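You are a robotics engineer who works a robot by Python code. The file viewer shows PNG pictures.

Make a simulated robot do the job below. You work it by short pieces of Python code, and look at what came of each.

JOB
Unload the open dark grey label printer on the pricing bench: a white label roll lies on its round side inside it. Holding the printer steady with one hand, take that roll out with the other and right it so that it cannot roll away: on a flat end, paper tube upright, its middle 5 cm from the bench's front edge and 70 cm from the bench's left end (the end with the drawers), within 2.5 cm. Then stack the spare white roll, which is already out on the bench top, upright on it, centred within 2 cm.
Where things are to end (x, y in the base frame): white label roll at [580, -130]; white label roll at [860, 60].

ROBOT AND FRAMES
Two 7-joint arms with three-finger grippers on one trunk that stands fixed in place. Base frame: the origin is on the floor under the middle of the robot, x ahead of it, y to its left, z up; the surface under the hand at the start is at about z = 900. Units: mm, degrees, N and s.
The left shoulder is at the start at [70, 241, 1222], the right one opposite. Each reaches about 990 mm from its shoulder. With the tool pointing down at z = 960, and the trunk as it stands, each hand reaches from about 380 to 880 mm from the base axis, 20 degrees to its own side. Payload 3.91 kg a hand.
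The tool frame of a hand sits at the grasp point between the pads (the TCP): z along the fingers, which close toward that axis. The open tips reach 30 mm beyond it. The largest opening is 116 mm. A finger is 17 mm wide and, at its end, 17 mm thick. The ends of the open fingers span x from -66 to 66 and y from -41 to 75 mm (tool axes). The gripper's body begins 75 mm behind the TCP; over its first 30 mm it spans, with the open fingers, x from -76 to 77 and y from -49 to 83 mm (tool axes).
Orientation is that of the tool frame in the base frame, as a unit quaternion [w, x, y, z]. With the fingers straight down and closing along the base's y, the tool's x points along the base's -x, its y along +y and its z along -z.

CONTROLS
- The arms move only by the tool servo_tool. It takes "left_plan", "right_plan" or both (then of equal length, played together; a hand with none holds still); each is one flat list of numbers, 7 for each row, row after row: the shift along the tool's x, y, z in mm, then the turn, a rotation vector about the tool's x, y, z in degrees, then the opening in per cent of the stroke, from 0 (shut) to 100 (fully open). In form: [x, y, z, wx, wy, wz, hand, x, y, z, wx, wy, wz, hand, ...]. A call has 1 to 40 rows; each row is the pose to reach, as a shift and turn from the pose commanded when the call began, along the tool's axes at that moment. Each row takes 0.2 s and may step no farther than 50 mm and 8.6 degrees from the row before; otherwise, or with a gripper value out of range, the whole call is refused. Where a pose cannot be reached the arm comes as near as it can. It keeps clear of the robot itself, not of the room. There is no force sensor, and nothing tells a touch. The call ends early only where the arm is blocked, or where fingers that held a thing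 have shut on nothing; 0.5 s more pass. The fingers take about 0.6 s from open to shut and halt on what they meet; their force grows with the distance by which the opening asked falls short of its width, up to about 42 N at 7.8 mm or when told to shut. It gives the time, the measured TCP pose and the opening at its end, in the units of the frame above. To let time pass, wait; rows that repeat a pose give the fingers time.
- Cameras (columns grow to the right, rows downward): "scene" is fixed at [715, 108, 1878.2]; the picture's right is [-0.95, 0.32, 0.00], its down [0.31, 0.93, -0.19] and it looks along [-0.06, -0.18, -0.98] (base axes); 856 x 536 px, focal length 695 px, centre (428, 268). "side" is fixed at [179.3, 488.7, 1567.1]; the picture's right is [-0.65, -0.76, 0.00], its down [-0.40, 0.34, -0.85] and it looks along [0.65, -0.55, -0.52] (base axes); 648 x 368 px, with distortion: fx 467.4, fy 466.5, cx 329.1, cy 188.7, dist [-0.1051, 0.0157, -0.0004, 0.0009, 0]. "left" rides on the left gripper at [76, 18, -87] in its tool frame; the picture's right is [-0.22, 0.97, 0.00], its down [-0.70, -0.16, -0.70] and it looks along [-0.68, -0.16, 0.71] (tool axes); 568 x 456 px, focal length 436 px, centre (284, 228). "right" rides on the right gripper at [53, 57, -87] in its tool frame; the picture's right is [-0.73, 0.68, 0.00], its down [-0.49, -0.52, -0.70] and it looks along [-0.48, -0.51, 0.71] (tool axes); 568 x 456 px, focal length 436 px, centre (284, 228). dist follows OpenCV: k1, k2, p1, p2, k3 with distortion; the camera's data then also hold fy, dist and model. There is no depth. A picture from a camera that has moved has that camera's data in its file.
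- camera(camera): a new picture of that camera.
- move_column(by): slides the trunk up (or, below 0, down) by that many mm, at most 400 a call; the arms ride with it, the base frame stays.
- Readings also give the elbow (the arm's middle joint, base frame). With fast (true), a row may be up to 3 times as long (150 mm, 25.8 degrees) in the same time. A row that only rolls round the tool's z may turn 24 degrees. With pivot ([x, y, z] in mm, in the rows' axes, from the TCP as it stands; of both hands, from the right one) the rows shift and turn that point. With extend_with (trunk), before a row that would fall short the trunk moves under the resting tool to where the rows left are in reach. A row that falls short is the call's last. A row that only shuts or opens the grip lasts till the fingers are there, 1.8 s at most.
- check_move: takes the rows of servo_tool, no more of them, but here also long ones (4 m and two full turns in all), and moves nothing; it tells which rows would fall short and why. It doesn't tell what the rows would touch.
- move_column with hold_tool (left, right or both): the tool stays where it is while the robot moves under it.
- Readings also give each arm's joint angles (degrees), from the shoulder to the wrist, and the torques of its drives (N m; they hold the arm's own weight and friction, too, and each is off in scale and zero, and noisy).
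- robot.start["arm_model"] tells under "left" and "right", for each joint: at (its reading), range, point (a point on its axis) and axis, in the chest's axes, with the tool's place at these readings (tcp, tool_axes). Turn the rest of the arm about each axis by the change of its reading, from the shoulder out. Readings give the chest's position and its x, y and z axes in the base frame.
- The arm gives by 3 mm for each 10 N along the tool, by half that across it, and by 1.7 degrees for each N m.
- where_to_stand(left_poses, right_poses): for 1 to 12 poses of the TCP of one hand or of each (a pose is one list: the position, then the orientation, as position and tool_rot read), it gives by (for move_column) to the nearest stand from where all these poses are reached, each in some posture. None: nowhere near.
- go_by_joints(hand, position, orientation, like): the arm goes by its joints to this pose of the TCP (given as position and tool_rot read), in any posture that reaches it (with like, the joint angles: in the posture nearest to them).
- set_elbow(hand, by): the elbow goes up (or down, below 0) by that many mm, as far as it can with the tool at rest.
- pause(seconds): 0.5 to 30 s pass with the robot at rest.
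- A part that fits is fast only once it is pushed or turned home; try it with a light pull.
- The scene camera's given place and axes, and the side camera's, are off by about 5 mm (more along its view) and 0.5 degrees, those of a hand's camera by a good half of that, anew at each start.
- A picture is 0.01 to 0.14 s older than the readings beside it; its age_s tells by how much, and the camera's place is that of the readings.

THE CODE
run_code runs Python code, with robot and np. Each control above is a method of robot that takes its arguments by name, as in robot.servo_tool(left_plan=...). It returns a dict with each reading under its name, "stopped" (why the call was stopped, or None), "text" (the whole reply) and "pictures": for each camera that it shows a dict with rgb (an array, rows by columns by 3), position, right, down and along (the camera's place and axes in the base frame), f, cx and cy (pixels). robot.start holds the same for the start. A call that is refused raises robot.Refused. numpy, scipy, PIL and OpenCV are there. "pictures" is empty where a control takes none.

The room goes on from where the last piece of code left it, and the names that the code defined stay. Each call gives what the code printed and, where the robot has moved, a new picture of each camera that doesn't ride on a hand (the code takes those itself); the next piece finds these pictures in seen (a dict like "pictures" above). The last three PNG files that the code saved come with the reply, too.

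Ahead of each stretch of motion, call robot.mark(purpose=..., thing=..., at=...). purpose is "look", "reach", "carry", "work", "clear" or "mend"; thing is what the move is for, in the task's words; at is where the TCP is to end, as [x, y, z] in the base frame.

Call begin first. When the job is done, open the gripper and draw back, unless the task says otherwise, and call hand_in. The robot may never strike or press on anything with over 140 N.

Request:
begin()

```text
The code runs in /workdir/runs/start0.
time: 0.0
left_position: [653.1, 296.9, 1213.2]
left_tool_rot: [-0.001, 0.0, 1.0, 0.001]
left_opening: 116.1
left_joint angles: [152.5, 5.8, -1.3, 80.8, 19.7, -84.8, 22.3]
left_joint torques: [22.7, -1.64, -1.12, -13.71, -0.5, -0.46, -0.36]
left_elbow: [271.2, 279.2, 1534.5]
right_position: [535.1, -223.2, 1191.7]
right_tool_rot: [0.0, 0.0, 1.0, 0.001]
right_opening: 115.9
right_joint angles: [164.3, 22.8, 19.7, 107.7, -6.5, -78.8, 49.2]
right_joint torques: [17.77, -4.81, 8.86, -12.72, -0.28, 0.07, -0.31]
right_elbow: [193.4, -372.5, 1546.0]
trunk travel left (down, up): [-759.0, 81.0]
chest position: [4.8, 0.9, 1221.3]
chest axes: [[1.0, 0.0, -0.0038], [0.0, 1.0, 0.0001], [0.0038, -0.0001, 1.0]]
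at 0 s; pictures: scene, side
```

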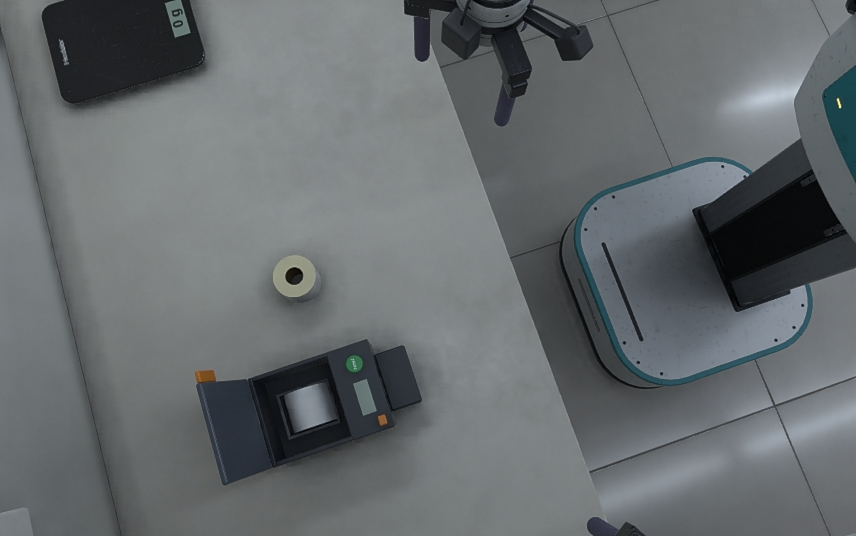

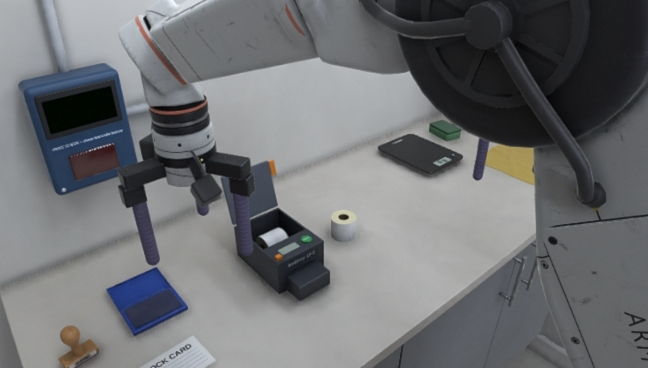

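```python
import numpy as np, cv2
from PIL import Image
print(robot.start.keys())
print(robot.start['arm_model'])
P={}
for c in ['scene','side','left','right']:
    r=robot.camera(camera=c)
    P[c]=r['pictures'][c]
    print(c,{k:v for k,v in P[c].items() if k!='rgb'})
def crop(img,x0,y0,x1,y1,s,name):
    im=Image.fromarray(img[y0:y1,x0:x1]).resize(((x1-x0)*s,(y1-y0)*s),Image.BICUBIC); im.save(name)
crop(P['scene']['rgb'],180,240,440,500,4,'a.png')
Image.fromarray(np.hstack([P['left']['rgb'],P['right']['rgb']])).save('b.png')
crop(P['side']['rgb'],200,140,380,310,6,'c.png')
```

```text
dict_keys(['stopped', 'text', 'time', 'left_position', 'left_tool_rot', 'left_opening', 'left_joint angles', 'left_joint torques', 'left_elbow', 'right_position', 'right_tool_rot', 'right_opening', 'right_joint angles', 'right_joint torques', 'right_elbow', 'trunk travel left (down, up)', 'chest position', 'chest axes', 'pictures', 'arm_model'])
{'left': {'at': [152.55, 5.78, -1.26, 80.82, 19.75, -84.75, 22.26], 'range': [[-66.0, 170.0], [-23.0, 147.0], [-147.0, 147.0], [2.0, 144.0], [-164.0, 164.0], [-164.0, 164.0], [-172.0, 172.0]], 'point': [[65.3, 165.2, 0.6], [65.3, 241.1, 0.6], [115.9, 252.3, 98.8], [262.7, 279.1, 313.1], [391.2, 286.9, 304.9], [642.8, 296.9, 222.0], [643.2, 296.9, 167.0]], 'axis': [[0.0, -1.0, 0.0001], [-0.8892, 0.0, 0.4576], [-0.4553, -0.1008, -0.8846], [-0.0656, 0.9947, -0.0796], [-0.9492, -0.0376, 0.3125], [-0.3312, -0.8014, 0.4981], [-0.0065, 0.0001, 1.0]], 'slides': [False, False, False, False, False, False, False], 'tcp': [644.3, 296.9, -3.0], 'tool_axes': [[-1.0, -0.0001, -0.0065], [-0.0001, 1.0, -0.0001], [0.0065, -0.0001, -1.0]]}, 'right': {'at': [164.33, 22.81, 19.69, 107.71, -6.55, -78.8, 49.17], 'range': [[-66.0, 170.0], [-23.0, 147.0], [-147.0, 147.0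], [2.0, 144.0], [-164.0, 164.0], [-164.0, 164.0], [-172.0, 172.0]], 'point': [[65.3, -165.0, 0.6], [65.3, -240.9, 0.6], [92.6, -283.9, 99.3], [186.9, -374.2, 325.4], [306.5, -331.6, 303.2], [524.7, -221.9, 199.9], [525.1, -221.9, 144.9]], 'axis': [[0.0, -1.0, 0.0001], [0.9639, 0.0, -0.2664], [0.2456, -0.3875, 0.8885], [-0.2275, 0.868, 0.4414], [0.8229, 0.4137, -0.3894], [0.6587, -0.5669, -0.4947], [0.008, -0.0003, -1.0]], 'slides': [False, False, False, False, False, False, False], 'tcp': [526.5, -222.0, -25.1], 'tool_axes': [[-1.0, 0.001, -0.008], [0.001, 1.0, -0.0003], [0.008, -0.0003, -1.0]]}}
scene {'position': array([ 715. ,  108. , 1878.2]), 'right': array([-0.9476,  0.3193,  0.    ]), 'down': array([ 0.3133,  0.9298, -0.1931]), 'along': array([-0.0617, -0.183 , -0.9812]), 'f': 695.3, 'cx': 428.0, 'cy': 268.0, 'age_s': 0.07}
side {'position': array([ 179.3,  488.7, 1567.1]), 'right': array([-0.6471, -0.7624,  0.    ]), 'down': array([-0.3968,  0.3368, -0.8539]), 'along': array([ 0.651 , -0.5526, -0.5204]), 'f': 467.4, 'cx': 329.1, 'cy': 188.7, 'fy': 466.5, 'dist': array([-0.1051,  0.0157, -0.0004,  0.0009,  0.    ]), 'model': 'radial', 'age_s': 0.113}
left {'position': array([ 578.3,  314.6, 1299. ]), 'right': array([2.249e-01, 9.744e-01, 3.000e-04]), 'down': array([ 0.6968, -0.1612,  0.6989]), 'along': array([ 0.6811, -0.157 , -0.7152]), 'f': 435.6, 'cx': 284.0, 'cy': 228.0, 'age_s': 0.047}
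right {'position': array([ 481.7, -167.4, 1280. ]), 'right': array([ 0.7329,  0.6803, -0.0008]), 'down': array([ 0.4862, -0.523 ,  0.7   ]), 'along': array([ 0.4758, -0.5133, -0.7142]), 'f': 435.6, 'cx': 284.0, 'cy': 228.0, 'age_s': 0.023}
at 0 s; pictures: a.png, b.png, c.png
```

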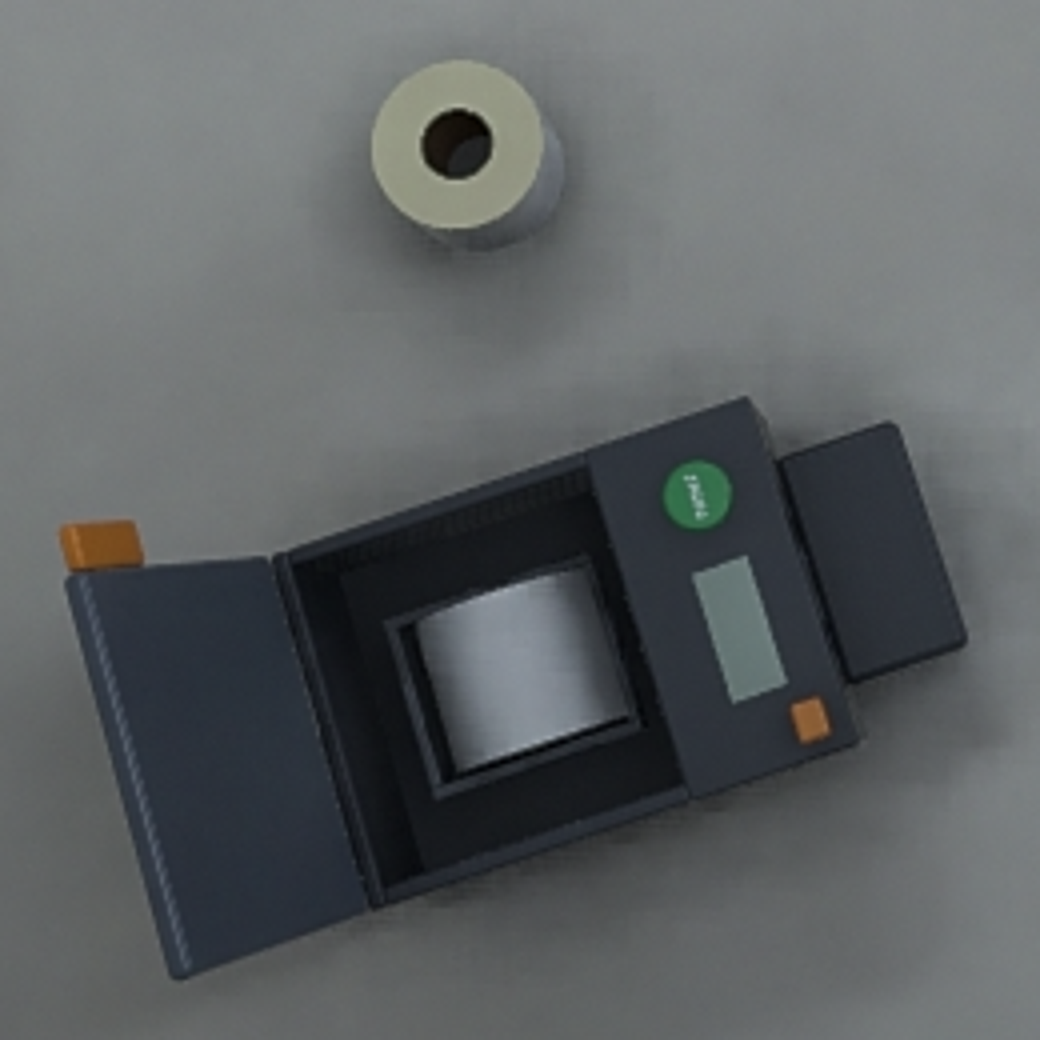

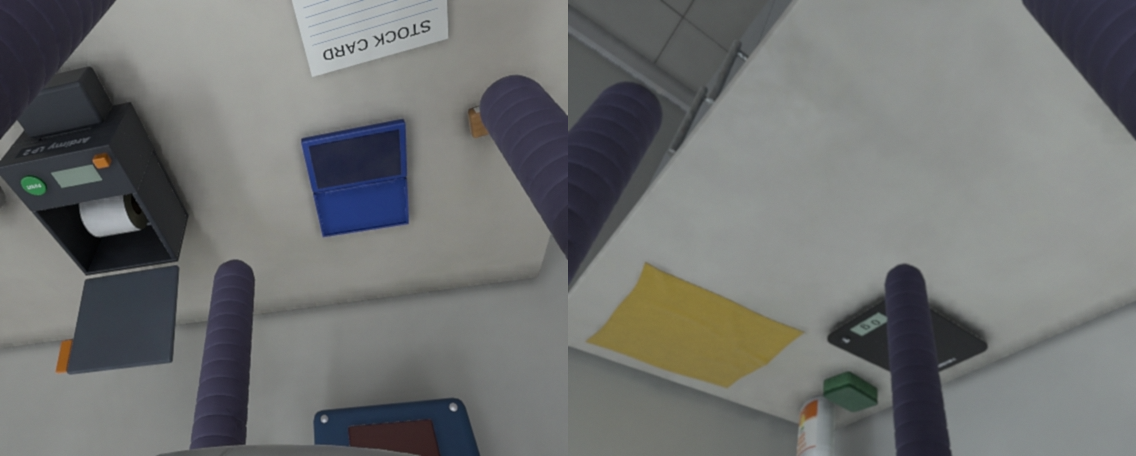

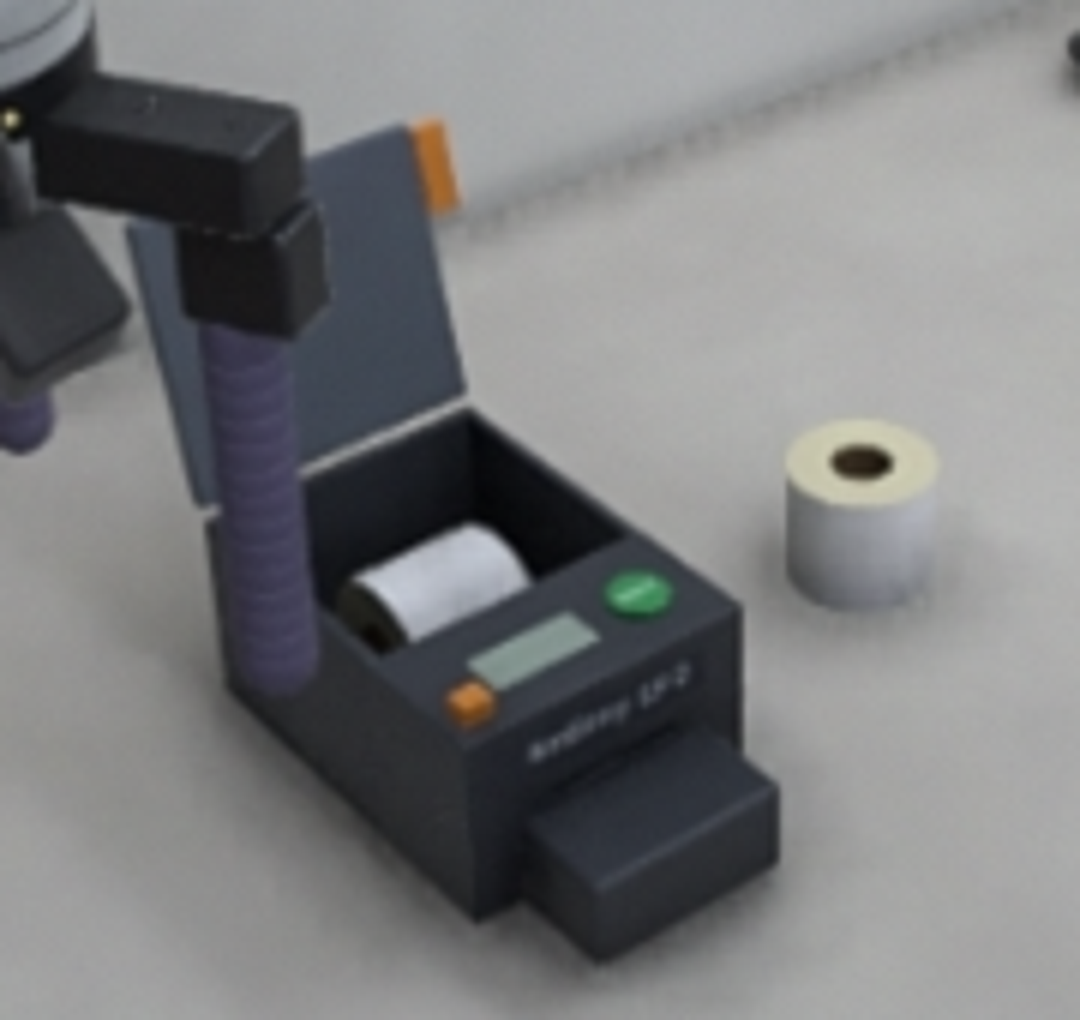

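```python
def avg(c,n=8):
    ps=[robot.camera(camera=c)['pictures'][c] for i in range(n)]
    p=dict(ps[-1]); p['rgb']=np.mean([q['rgb'].astype(float) for q in ps],0); return p
P0={c:avg(c) for c in ['scene','side','left','right']}
def crop(img,x0,y0,x1,y1,s,name,g=1.0,grid=10):
    a=np.clip(img[y0:y1,x0:x1].astype(float)/255,0,1)**g*255
    a=cv2.resize(a.astype(np.float32),None,fx=s,fy=s,interpolation=cv2.INTER_CUBIC)
    a=np.clip(a,0,255).astype(np.uint8).copy()
    if name: Image.fromarray(a).save(name)
    return a
crop(P0['scene']['rgb'],240,330,430,480,6,'a.png',0.55)
crop(P0['left']['rgb'],0,50,200,290,5,'b.png',0.55)
crop(P0['scene']['rgb'],390,0,610,140,5,'c.png',0.7)
```

```text
at 0 s; pictures: a.png, b.png, c.png
```

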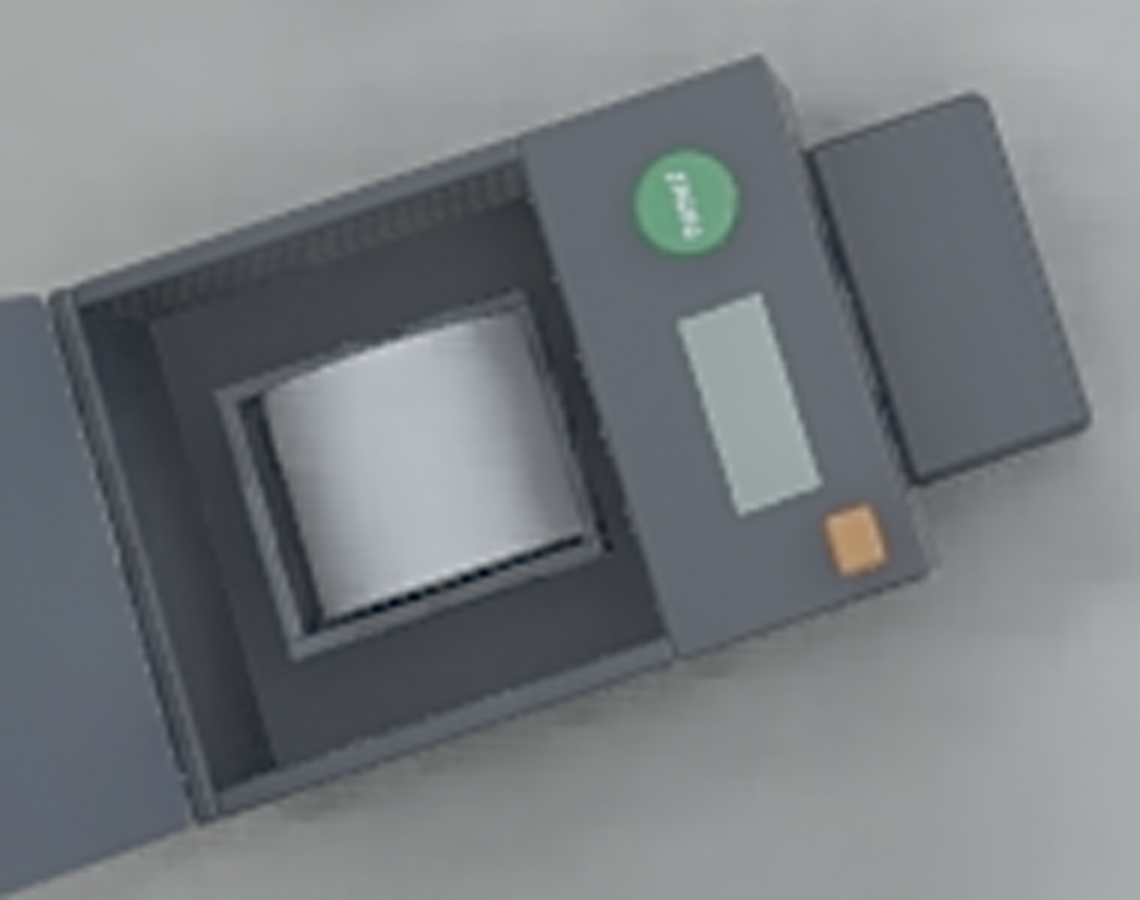

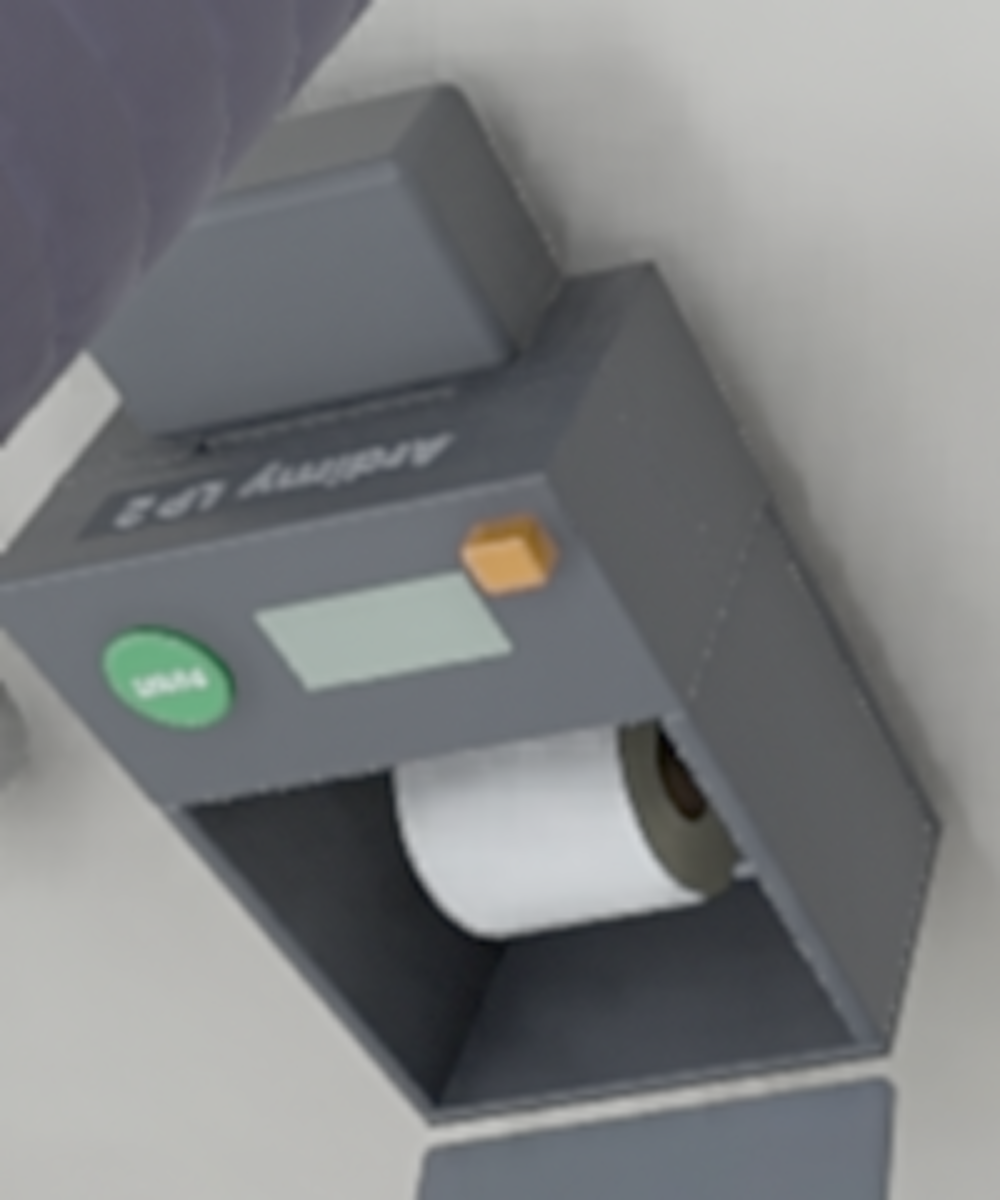

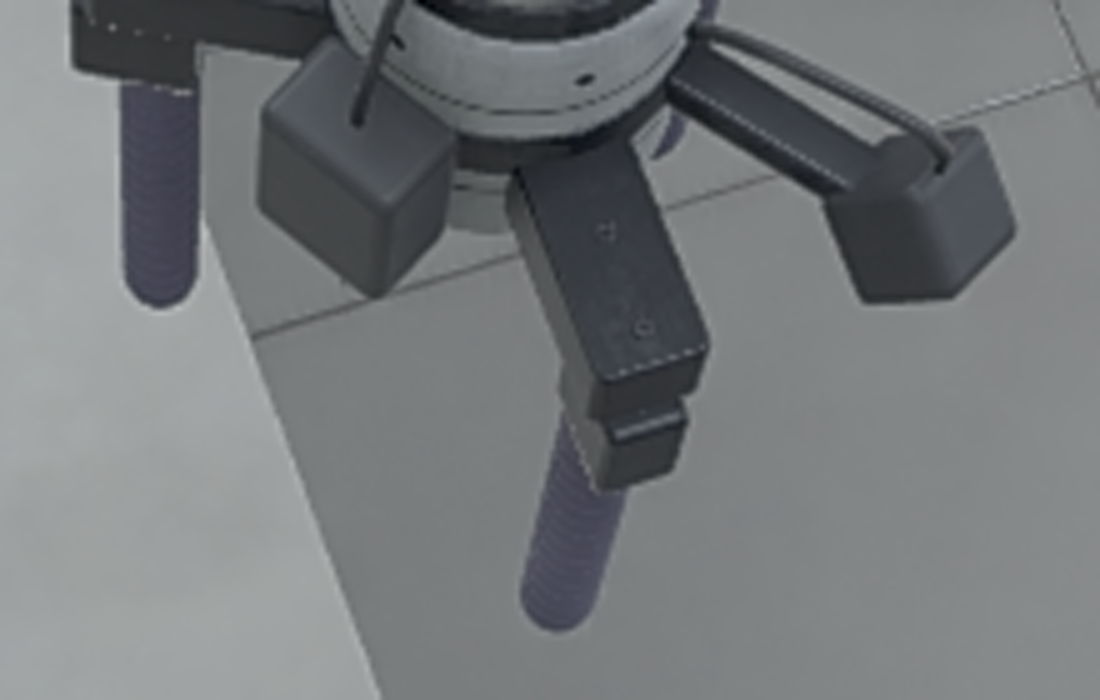

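```python
from scipy.spatial.transform import Rotation as Rot
from scipy.optimize import least_squares
def q2R(q): return Rot.from_quat([q[1],q[2],q[3],q[0]]).as_matrix()
def R2q(R):
    q=Rot.from_matrix(R).as_quat(); return [q[3],q[0],q[1],q[2]]
def camR(p):
    M=np.array([p['right'],p['down'],p['along']]).T
    u,s,v=np.linalg.svd(M); return u@v
def proj(p,X,d=None):
    R=camR(p); c=np.array(p['position'],float)
    if d is not None:
        c=c+R@d[:3]; R=R@Rot.from_rotvec(np.radians(d[3:6])).as_matrix()
    Y=(np.atleast_2d(X)-c)@R
    x=Y[:,0]/Y[:,2]; y=Y[:,1]/Y[:,2]
    if 'dist' in p:
        k1,k2,p1,p2,k3=p['dist']; r2=x*x+y*y; f=1+k1*r2+k2*r2**2+k3*r2**3
        x,y=x*f+2*p1*x*y+p2*(r2+2*x*x), y*f+p1*(r2+2*y*y)+2*p2*x*y
    return np.c_[p['cx']+p['f']*x,p['cy']+p.get('fy',p['f'])*y].squeeze()
def ray(p,uv,d=None):
    R=camR(p); c=np.array(p['position'],float)
    if d is not None:
        c=c+R@d[:3]; R=R@Rot.from_rotvec(np.radians(d[3:6])).as_matrix()
    K=np.array([[p['f'],0,p['cx']],[0,p.get('fy',p['f']),p['cy']],[0,0,1]])
    n=cv2.undistortPoints(np.array([[uv]],float),K,np.array(p.get('dist',np.zeros(5)))).ravel()
    v=R@np.array([n[0],n[1],1]); return c,v/np.linalg.norm(v)
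def atz(p,uv,z,d=None):
    c,v=ray(p,uv,d); return c+v*(z-c[2])/v[2]
S=lambda x,y:('scene',(240+x/6,330+y/6))
L=lambda x,y:('left',(x/5,50+y/5))
D=lambda x,y:('side',(200+x/6,140+y/6))
obs={
'tfr':[S(762,54),D(741,604)],
'tfl':[S(926,574),L(545,476),D(468,742)],
'tbl':[S(197,824),L(888,1054),D(207,520)],
'tbr':[S(50,294),L(428,1124),D(470,407)],
'd1':[S(678,320),L(307,691),D(570,614)],
'd2':[S(761,293),L(255,613),D(599,637)],
'd3':[S(821,484),L(462,572),D(497,689)],
'd4':[S(740,516),L(513,650),D(468,664)],
'green':[S(686,202),L(165,678),D(638,592)],
'orange':[S(853,541),L(503,565),D(470,697)],
'bfl':[L(652,262),D(477,921)],
'bbl':[L(941,826),D(228,685)],
'nfl':[S(1090,423),L(397,165),D(598,886)],
'nfr':[S(985,92),D(778,787)],
'nbl':[S(920,483),L(512,357),D(527,822)],
'spare':[('scene',(180+457/4,240+144/4)),D(862,462)],
'lidl':[('scene',(180+175/4,240+980/4)),('left',(172.5,361.5)),D(127,225)],
}
st=robot.start
def tips(side,r=st):
    R=q2R(r[side+'_tool_rot']); p=np.array(r[side+'_position']); a=r[side+'_opening']/2+8.5
    return np.array([p+R@np.array([a*np.cos(t),a*np.sin(t),21.5]) for t in np.radians([90,210,330])])
for c in P0:
    for s in ['left','right']:
        print(c,s,np.round(proj(P0[c],tips(s)),1).tolist())
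def tri(o,dd={}):
    A=np.zeros((3,3));b=np.zeros(3)
    for c,uv in o:
        p,v=ray(P0[c],uv,dd.get(c)); M=np.eye(3)-np.outer(v,v); A+=M;b+=M@p
    return np.linalg.solve(A,b)
for k,o in obs.items():
    X=tri(o); print(k,X.round(1),[np.round(proj(P0[c],X)-uv,1).tolist() for c,uv in o])
crop(P0['scene']['rgb'],570,496,660,536,8,'a.png',0.7)
crop(P0['side']['rgb'],100,90,280,280,5,'b.png',0.7)
crop(P0['side']['rgb'],360,100,560,260,5,'c.png',0.7)
```

```text
scene left [[582.7, 654.7], [485.9, 565.3], [601.7, 523.6]]
scene right [[507.2, 115.1], [427.6, 50.6], [525.3, 20.3]]
side left [[159.9, 260.9], [209.1, 212.4], [252.2, 251.3]]
side right [[481.5, 177.2], [485.6, 149.2], [540.4, 171.6]]
left left [[518.1, 116.5], [234.5, 291.1], [76.9, -19.8]]
left right [[-1211.7, 87.4], [-973.8, 255.1], [-1944.6, -34.7]]
right left [[-1372.1, 1099.1], [-3802.8, 1788.2], [-1291.2, 1198.0]]
right right [[490.2, -22.0], [335.4, 286.1], [57.6, 112.6]]
tfr [763.9   5.3 980.4] [[-0.4, 1.2], [0.8, -0.1]]
tfl [760.  119.  979.4] [[2.6, -0.8], [4.6, 8.6], [1.9, 1.9]]
tbl [921.2 117.5 975.7] [[1.6, -1.6], [5.3, 6.5], [2.6, 1.9]]
tbr [919.9   3.2 976.2] [[2.1, -1.1], [5.6, 6.4], [2.7, 1.7]]
d1 [793.8  51.9 978.5] [[2.5, -0.8], [5.9, 6.9], [2.3, 1.2]]
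d2 [775.4  53.  979.5] [[2.6, -0.2], [5.7, 8.1], [2.6, 1.6]]
d3 [775.6  94.8 979.1] [[2.5, -0.3], [5.5, 8.1], [2.6, 1.6]]
d4 [793.7  94.7 978.5] [[2.4, -1.1], [5.3, 7.2], [2.1, 1.5]]
green [784.3  29.4 981.5] [[2.8, -0.5], [6.2, 8.1], [2.5, 1.5]]
orange [772.1 107.7 985.3] [[2.6, -0.8], [6.2, 8.0], [2.6, 1.4]]
bfl [736.4 137.6 937. ] [[2.3, -0.7], [0.9, -0.7]]
bbl [848.3 156.  973.5] [[3.2, -0.8], [1.4, -0.9]]
nfl [717.4 100.9 938.1] [[2.9, -0.3], [5.0, 8.7], [2.1, 1.4]]
nfr [721.4  24.6 937.7] [[-0.4, 1.3], [0.9, -0.1]]
nbl [757.2 100.5 937.1] [[2.7, -0.8], [4.4, 8.0], [1.8, 1.6]]
spare [ 832.9 -111.7  950.1] [[-0.3, 0.8], [0.5, -0.1]]
lidl [ 954.3  117.  1082.1] [[0.7, -1.4], [5.1, 6.6], [2.6, 2.3]]
at 0 s; pictures: a.png, b.png, c.png
```

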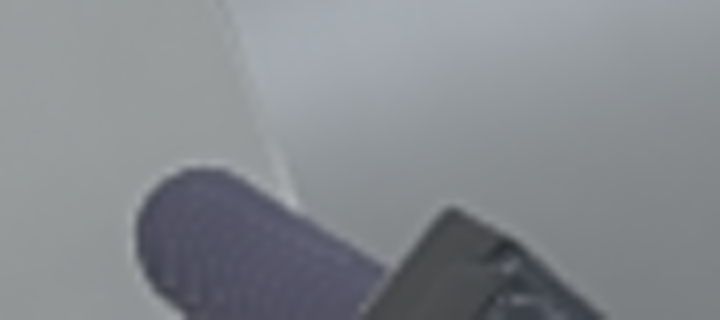

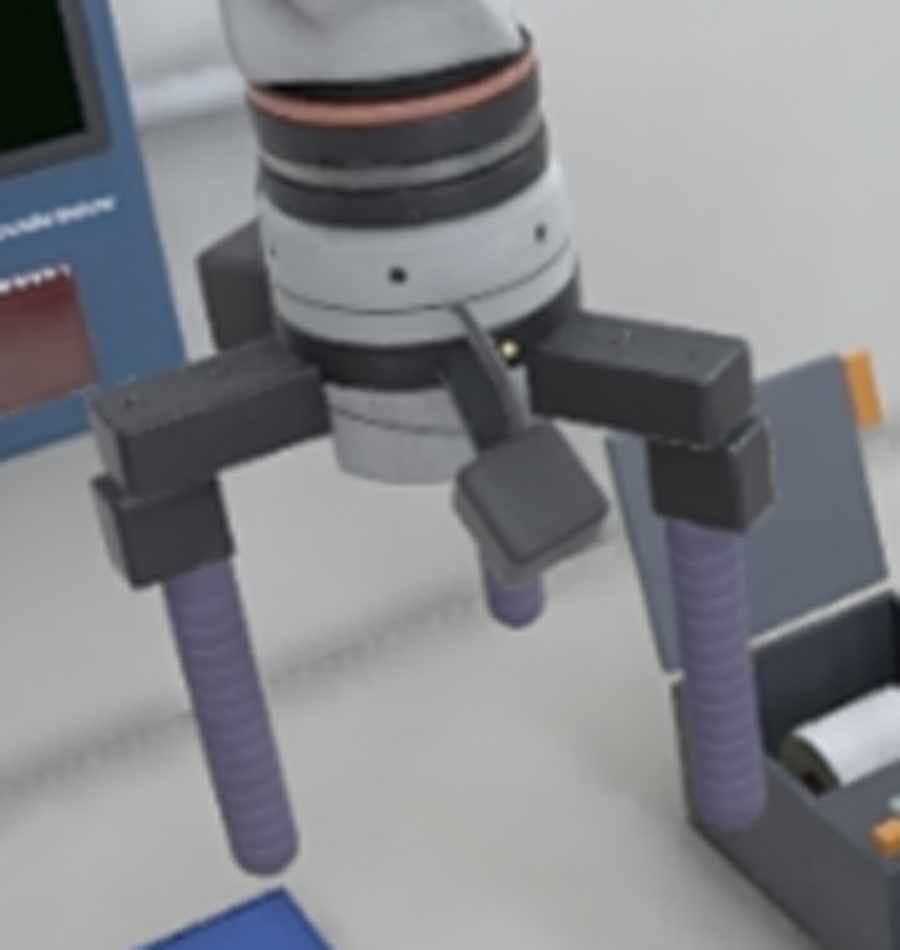

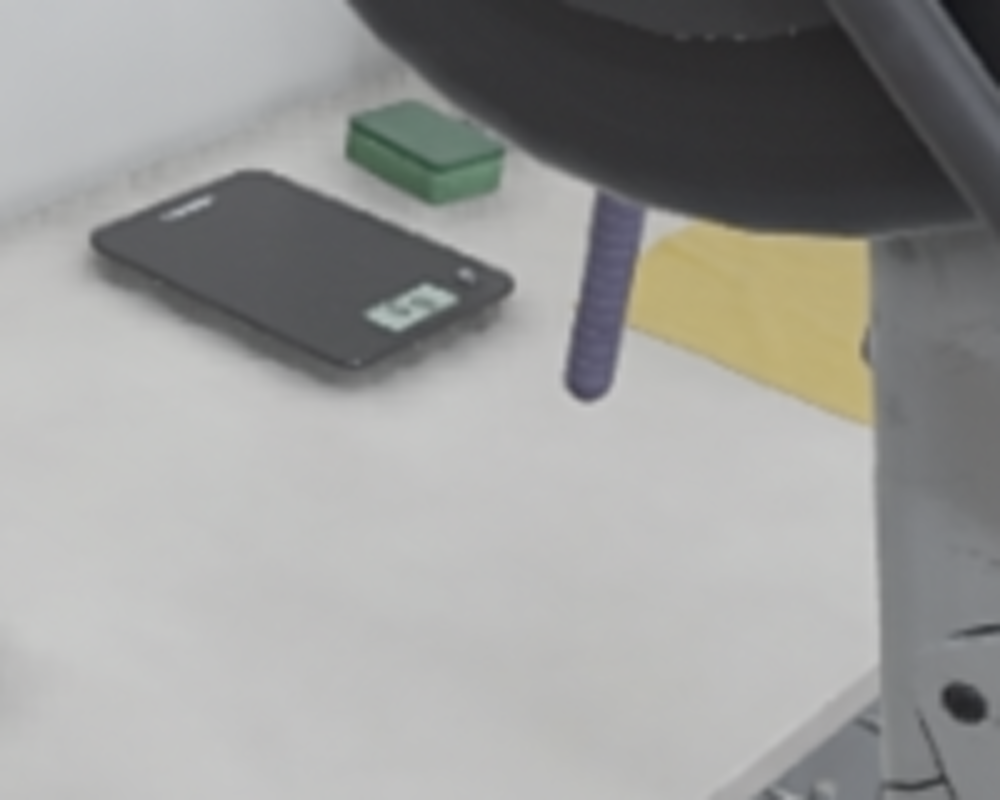

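```python
TL,TR=tips('left'),tips('right')
known=[('scene',TR[0],(390+557/5,595/5)),('scene',TR[1],(390+160/5,270/5)),('scene',TL[2],(570+202/8,496+233/8)),
('side',TL[0],(100+266/5,90+845/5)),('side',TL[1],(100+517/5,90+602/5)),('side',TL[2],(100+733/5,90+798/5)),('side',TR[0],(360+588/5,100+379/5)),
('left',TL[1],(234,280.5)),('left',TL[0],(516,108)),('right',TR[1],(336.5,283))]
obs['scale']=[('scene',(177.5,18)),('side',(360+412/5,100+308/5)),('right',(301,324))]
names=list(obs); cams=['scene','side','left','right']
X0=np.array([tri(obs[k]) for k in names])
def unpack(x):
    return {c:x[6*i:6*i+6] for i,c in enumerate(cams)},dict(zip(names,x[24:].reshape(-1,3)))
def res(x):
    dd,X=unpack(x); r=[]
    for c in cams:
        s=1 if c in('scene','side') else 0.6
        r+=list(dd[c]/(np.array([5,5,8,.5,.5,.5])*s))
    for c,Y,uv in known: r+=list((proj(P0[c],Y,dd[c])-uv)/(1.0 if c in('scene','side') else 2.5))
    for k in names:
        for c,uv in obs[k]: r+=list((proj(P0[c],X[k],dd[c])-uv)/0.6)
    r+=list((X['bfl']-X['tfl'])[:2]/0.5)+list((X['bbl']-X['tbl'])[:2]/0.5)+[(X['bfl'][2]-X['bbl'][2])/0.5,(X['bfl'][2]-900)/5]
    zs=np.array([X[k][2] for k in['tfr','tfl','tbl','tbr','d1','d2','d3','d4']]); r+=list((zs-zs.mean())/0.7)
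    return np.array(r)
sol=least_squares(res,np.r_[np.zeros(24),X0.ravel()],loss='soft_l1')
dd,X=unpack(sol.x)
for c in cams: print(c,dd[c].round(2))
for k in names: print(k,X[k].round(1),[np.round(proj(P0[c],X[k],dd[c])-uv,1).tolist() for c,uv in obs[k]])
for c,Y,uv in known: print(c,(proj(P0[c],Y,dd[c])-uv).round(1))
zt=X['tfl'][2]; zb=X['bfl'][2]
sz=lambda x,y,z: atz(P0['scene'],S(x,y)[1],z,dd['scene']).round(1)
print('bay',[sz(*a,zt) for a in[(522,160),(668,636),(215,795),(78,308)]])
for z in [905,915,925]: print('floor',z,[sz(*a,z) for a in[(150,322),(275,768)]])
for z in [915,925]: print('cradle',z,[sz(*a,z) for a in[(213,392),(293,662),(607,552),(522,287)]])
print('roll',[sz(*a,938) for a in[(262,395),(325,622),(585,533),(517,312)]])
print('edge',[atz(P0['scene'],uv,zb,dd['scene']).round(1) for uv in[(441,67),(511,258),(589,470)]])
print('left end',[atz(P0['side'],uv,zb,dd['side']).round(1) for uv in[(2,295),(24,365)]],[atz(P0['left'],uv,zb,dd['left']).round(1) for uv in[(540,272),(550,238)]])
print('spare',[atz(P0['scene'],(180+a/4,240+b/4),X['spare'][2],dd['scene']).round(1) for a,b in[(371,147),(543,142),(457,59),(457,229),(422,144),(493,144)]])
```

```text
scene [ 1.73 -0.14 -0.65  0.24  0.32  0.1 ]
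side [ 3.18  0.97  2.43 -0.15  0.33 -0.09]
left [-0.79  2.59 -2.2  -0.31  0.29 -0.2 ]
right [-0.39  0.91 -0.37 -0.08 -0.03  0.01]
tfr [755.6   2.2 979.9] [[-0.0, 0.2], [0.3, -0.1]]
tfl [756.3 117.  979.9] [[-0.1, -0.1], [-0.2, 0.2], [-0.7, 0.6]]
tbl [914.7 116.3 979.7] [[0.5, -0.3], [0.3, 0.5], [-0.0, -0.1]]
tbr [914.1   2.1 979.6] [[0.3, 0.0], [0.1, 0.3], [0.2, -0.3]]
d1 [789.8  49.8 980.2] [[-0.2, -0.2], [0.2, -0.5], [-0.1, -0.5]]
d2 [771.5  50.5 980.1] [[-0.2, 0.2], [-0.0, -0.1], [0.3, 0.1]]
d3 [771.6  92.5 980. ] [[-0.1, 0.1], [-0.0, -0.0], [0.2, 0.1]]
d4 [789.7  92.8 980.1] [[-0.2, -0.3], [0.1, -0.3], [-0.5, -0.2]]
green [780.2  27.2 982.6] [[0.1, -0.0], [0.1, 0.1], [0.3, -0.0]]
orange [767.8 105.4 987. ] [[0.2, -0.4], [0.4, 0.0], [0.2, -0.3]]
bfl [756.4 117.  903.8] [[0.0, -0.2], [-0.0, -0.1]]
bbl [914.7 116.3 903.8] [[0.1, 0.1], [0.1, 0.1]]
nfl [713.9  98.4 938.2] [[-0.2, 0.2], [-0.3, -0.0], [-0.3, 0.2]]
nfr [712.8  21.6 937.7] [[-0.1, 0.3], [0.5, -0.0]]
nbl [753.5  98.5 937.9] [[-0.1, 0.1], [-0.3, -0.0], [-0.8, 0.3]]
spare [ 824.4 -115.1  948.5] [[0.0, -0.0], [-0.0, 0.0]]
lidl [ 947.7  116.2 1084.9] [[-0.0, -0.0], [-0.1, 0.1], [-0.1, 0.3]]
scale [ 882.3 -563.   915. ] [[-0.0, 0.0], [0.0, 0.0], [-0.0, 0.0]]
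scene [-0.1 -0.5]
scene [-0.2  0.2]
scene [1.  1.1]
side [0.5 0.1]
side [0.3 0. ]
side [-0.  -0.2]
side [-0.3 -0.1]
left [0.7 0.9]
left [-1.4 -0.2]
right [-0.   0.1]
bay [array([811.1,   7.1, 979.9]), array([811.3, 111.8, 979.9]), array([910.1, 112.1, 979.9]), array([909.6,   6.7, 979.9])]
floor 905 [array([911.1,   6.6, 905. ]), array([912.1, 111.1, 905. ])]
floor 915 [array([909.1,   7.7, 915. ]), array([910. , 111.1, 915. ])]
floor 925 [array([907.1,   8.7, 925. ]), array([908. , 111.1, 925. ])]
cradle 915 [array([899.9,  27.3, 915. ]), array([899.7,  90.3, 915. ]), array([825.9,  90. , 915. ]), array([826.6,  27.4, 915. ])]
cradle 925 [array([898. ,  28.2, 925. ]), array([897.8,  90.5, 925. ]), array([824.7,  90.2, 925. ]), array([825.4,  28.2, 925. ])]
roll [array([885.4,  33.4, 938. ]), array([886.2,  84.9, 938. ]), array([826.6,  85. , 938. ]), array([826.6,  34.2, 938. ])]
edge [array([ 526.5, -364.2,  903.8]), array([527.9, -51.3, 903.8]), array([528.8, 258.2, 903.8])]
left end [array([1111.4,  568.2,  903.8]), array([891.9, 568.8, 903.8])] [array([1129.9,  566. ,  903.8]), array([1058.2,  566. ,  903.8])]
spare [array([ 852.4, -123.4,  948.5]), array([ 796.6, -106.3,  948.5]), array([ 816. , -143.4,  948.5]), array([832.8, -87. , 948.5]), array([ 835.7, -118.9,  948.5]), array([ 812.9, -111.1,  948.5])]
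at 0 s; pictures: none, as the robot has not moved
```

```python
crop(P0['left']['rgb'],45,190,205,385,6,'a.png',0.55)
crop(P0['scene']['rgb'],185,360,305,495,8,'b.png',0.55)
crop(P0['left']['rgb'],70,180,170,250,12,'c.png',0.4)
RL=q2R(st['left_tool_rot']); pL=np.array(st['left_position']); RR=q2R(st['right_tool_rot']); pR=np.array(st['right_position'])
def tp(ang,r,w,z):
    a=np.radians(ang); return np.array([r*np.cos(a)-w*np.sin(a),r*np.sin(a)+w*np.cos(a),z])
D2=lambda x,y:(100+x/5,90+y/5); S2=lambda x,y:(390+x/5,y/5)
def rr(x):
    Lr,w,z0,z1=x; r=[]
    for P_,uv in [(tp(90,Lr,w,z1),(90,402)),(tp(90,Lr,-w,z1),(115,432)),(tp(90,Lr,-w,z0),(130,494)),(tp(-30,Lr,w,z1),(700,385)),(tp(-30,Lr,-w,z1),(749,339)),(tp(-30,Lr,w,z0),(704,448))]:
        r+=list(proj(P0['side'],pL+RL@P_,dd['side'])-D2(*uv))
    for P_,uv in [(tp(90,Lr,w,z1),(605,380)),(tp(90,Lr,-w,z1),(710,345))]:
        r+=list(proj(P0['scene'],pR+RR@P_,dd['scene'])-S2(*uv))
    return r
s=least_squares(rr,[80,12,-95,-115]); print('rail',s.x.round(1),np.round(s.fun,1))
def rb(x):
    L0,L1,w,z0,z1=x; r=[]
    for P_,uv in [(tp(90,L1,-w,z0),(135,590)),(tp(90,L0,-w,z0),(235,552)),(tp(90,L1,w,z1),(92,480)),(tp(-30,L1,w,z0),(742,533)),(tp(-30,L0,w,z0),(652,510)),(tp(-30,L1,-w,z1),(770,420)),(tp(-30,L1,-w,z0),(774,492))]:
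        r+=list(proj(P0['side'],pL+RL@P_,dd['side'])-D2(*uv))
    return r
s=least_squares(rb,[55,83,10,-75,-95]); print('block',s.x.round(1),np.round(s.fun,1))
c,v=ray(P0['left'],L(745,870)[1],dd['left'])
for x in[890,894,898]: print(c+v*(x-c[0])/v[0])
```

```text
rail [  78.4   10.4  -90.  -105.6] [-0.1 -0.9  1.4  0.2  1.5  0.2  1.4 -0.5  0.5  0.4  1.9 -0.8 -0.8 -0.
 -0.2  0.2]
block [ 59.6  82.7   8.6 -66.9 -86.8] [ 0.7 -0.6  0.4 -0.2  0.1 -0.   0.2 -0.4  0.4  0.5  0.2 -0.   0.7  0.4]
[890.          82.60162879 936.52824631]
[894.          79.63400903 931.83127928]
[898.          76.66638926 927.13431225]
at 0 s; pictures: a.png, b.png, c.png
```

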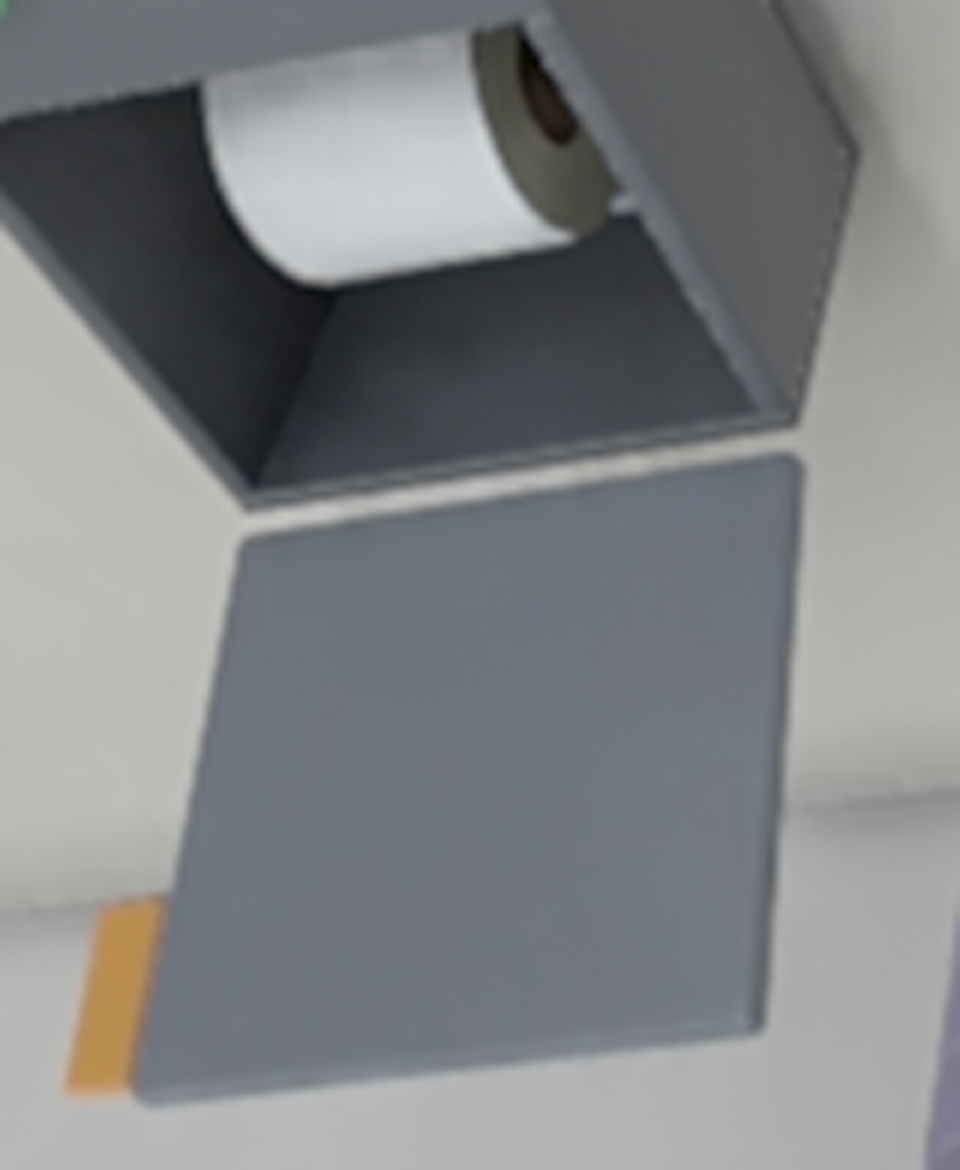

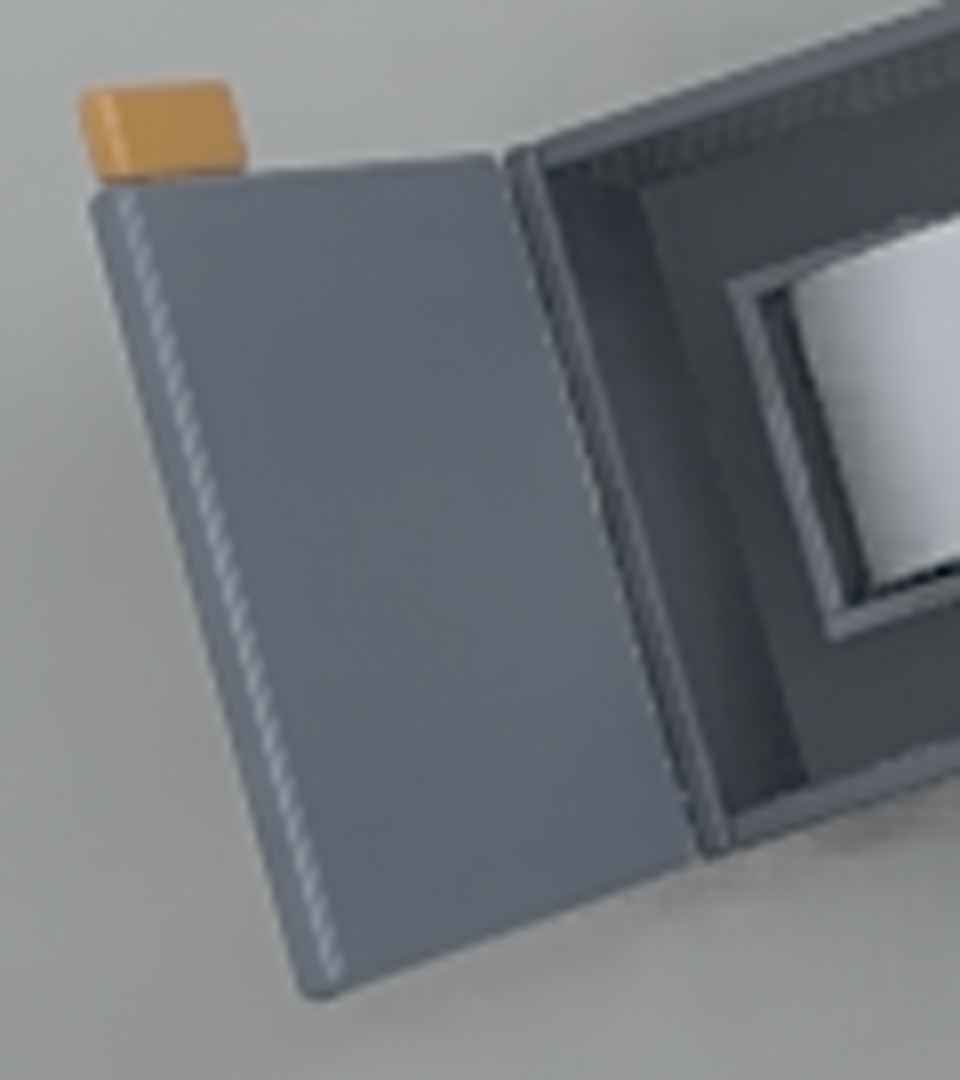

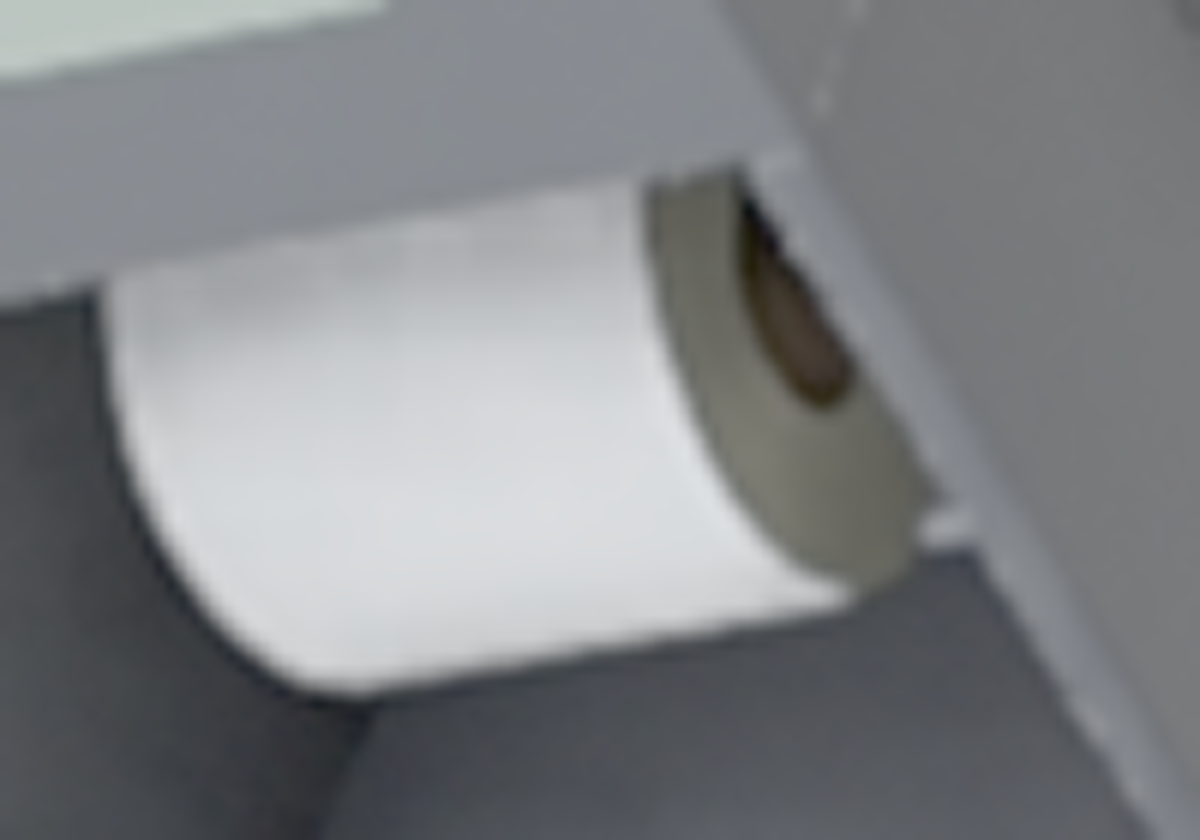

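```python
La=lambda x,y:('left',(45+x/6,190+y/6)); Sb=lambda x,y:('scene',(185+x/8,360+y/8)); Lc=lambda x,y:('left',(70+x/12,180+y/12))
for n,o in {'lid bot L':[La(803,455),Sb(697,862)],'lid bot R':[La(240,538),Sb(497,155)],'lid top inner L':[La(757,1022),Sb(340,985)],'lid top inner R':[La(135,1092),Sb(122,190)]}.items():
    Y=tri(o,dd); print(n,Y.round(1),[np.round(proj(P0[c],Y,dd[c])-uv,1).tolist() for c,uv in o])
def aty(c,uv,y):
    p,v=ray(P0[c],uv,dd[c]); return p+v*(y-p[1])/v[1]
# fit the roll
rimL=[Lc(*a) for a in[(642,200),(660,320),(700,440),(770,548),(850,590),(900,575),(925,520)]]
rimR=[Lc(*a) for a in[(103,300),(120,430),(170,550),(250,650),(330,692)]]
sil=[Lc(450,680),Lc(750,622),S(275,440),S(315,590),S(532,360),S(575,500)]
rimL+=[S(360,603),S(450,568),S(540,542)]; rimR+=[S(300,377),S(390,343),S(480,318)]
th=np.linspace(0,2*np.pi,1440)
def fr(x):
    cx,cz,y0,y1,r=x; out=[]
    for pts,y in[(rimL,y1),(rimR,y0)]:
        C=np.c_[cx+r*np.cos(th),np.full_like(th,y),cz+r*np.sin(th)]
        for c,uv in pts:
            CC=C if c=='left' else C[:720]
            out.append(np.min(np.linalg.norm(proj(P0[c],CC,dd[c])-uv,axis=1)))
    for c,uv in sil:
        p,v=ray(P0[c],uv,dd[c]); n=np.cross(v,[0,1,0]); n/=np.linalg.norm(n)
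        out.append(abs((np.array([cx,0,cz])-p)@n)-r)
    return out
s=least_squares(fr,[856,940,34,85,29],diff_step=1e-4); print(s.x.round(1),np.round(s.fun,1))
for a in[(950,512),(955,548)]:
    p,v=ray(P0['left'],Lc(*a)[1],dd['left']); print([ (p+v*(x-p[0])/v[0]).round(1) for x in (893.5,897.5)])
print('cradle',[sz(*a,929) for a in[(213,392),(293,662),(607,552),(522,287),(238,405),(305,635)]])
```

```text
lid bot L [915.5 117.3 985.4] [[-0.7, -0.3], [-0.3, 0.7]]
lid bot R [914.8   2.8 985.7] [[-0.2, -0.1], [-0.1, 0.1]]
lid top inner L [ 943.5  116.1 1085.6] [[-0.6, -0.2], [-0.2, 0.6]]
lid top inner R [ 943.2    2.1 1085.5] [[0.2, 0.1], [0.1, -0.2]]
[856.  939.3  33.7  84.8  29.2] [ 0.6  0.8  0.7  0.7  0.8  0.3  1.   0.5  1.1  0.5  0.2  0.3  0.2  0.3
  0.7  0.6  0.3  0.5  1.1  0.4 -0.5  0.4  0.2  0.2]
[array([893.5,  79.7, 930.1]), array([897.5,  76.7, 925.3])]
[array([893.5,  81.5, 935.6]), array([897.5,  78.5, 930.9])]
cradle [array([897.2,  28.5, 929. ]), array([897. ,  90.6, 929. ]), array([824.2,  90.3, 929. ]), array([825. ,  28.5, 929. ]), array([892.7,  33.1, 929. ]), array([892.8,  85.9, 929. ])]
at 0 s; pictures: none, as the robot has not moved
```

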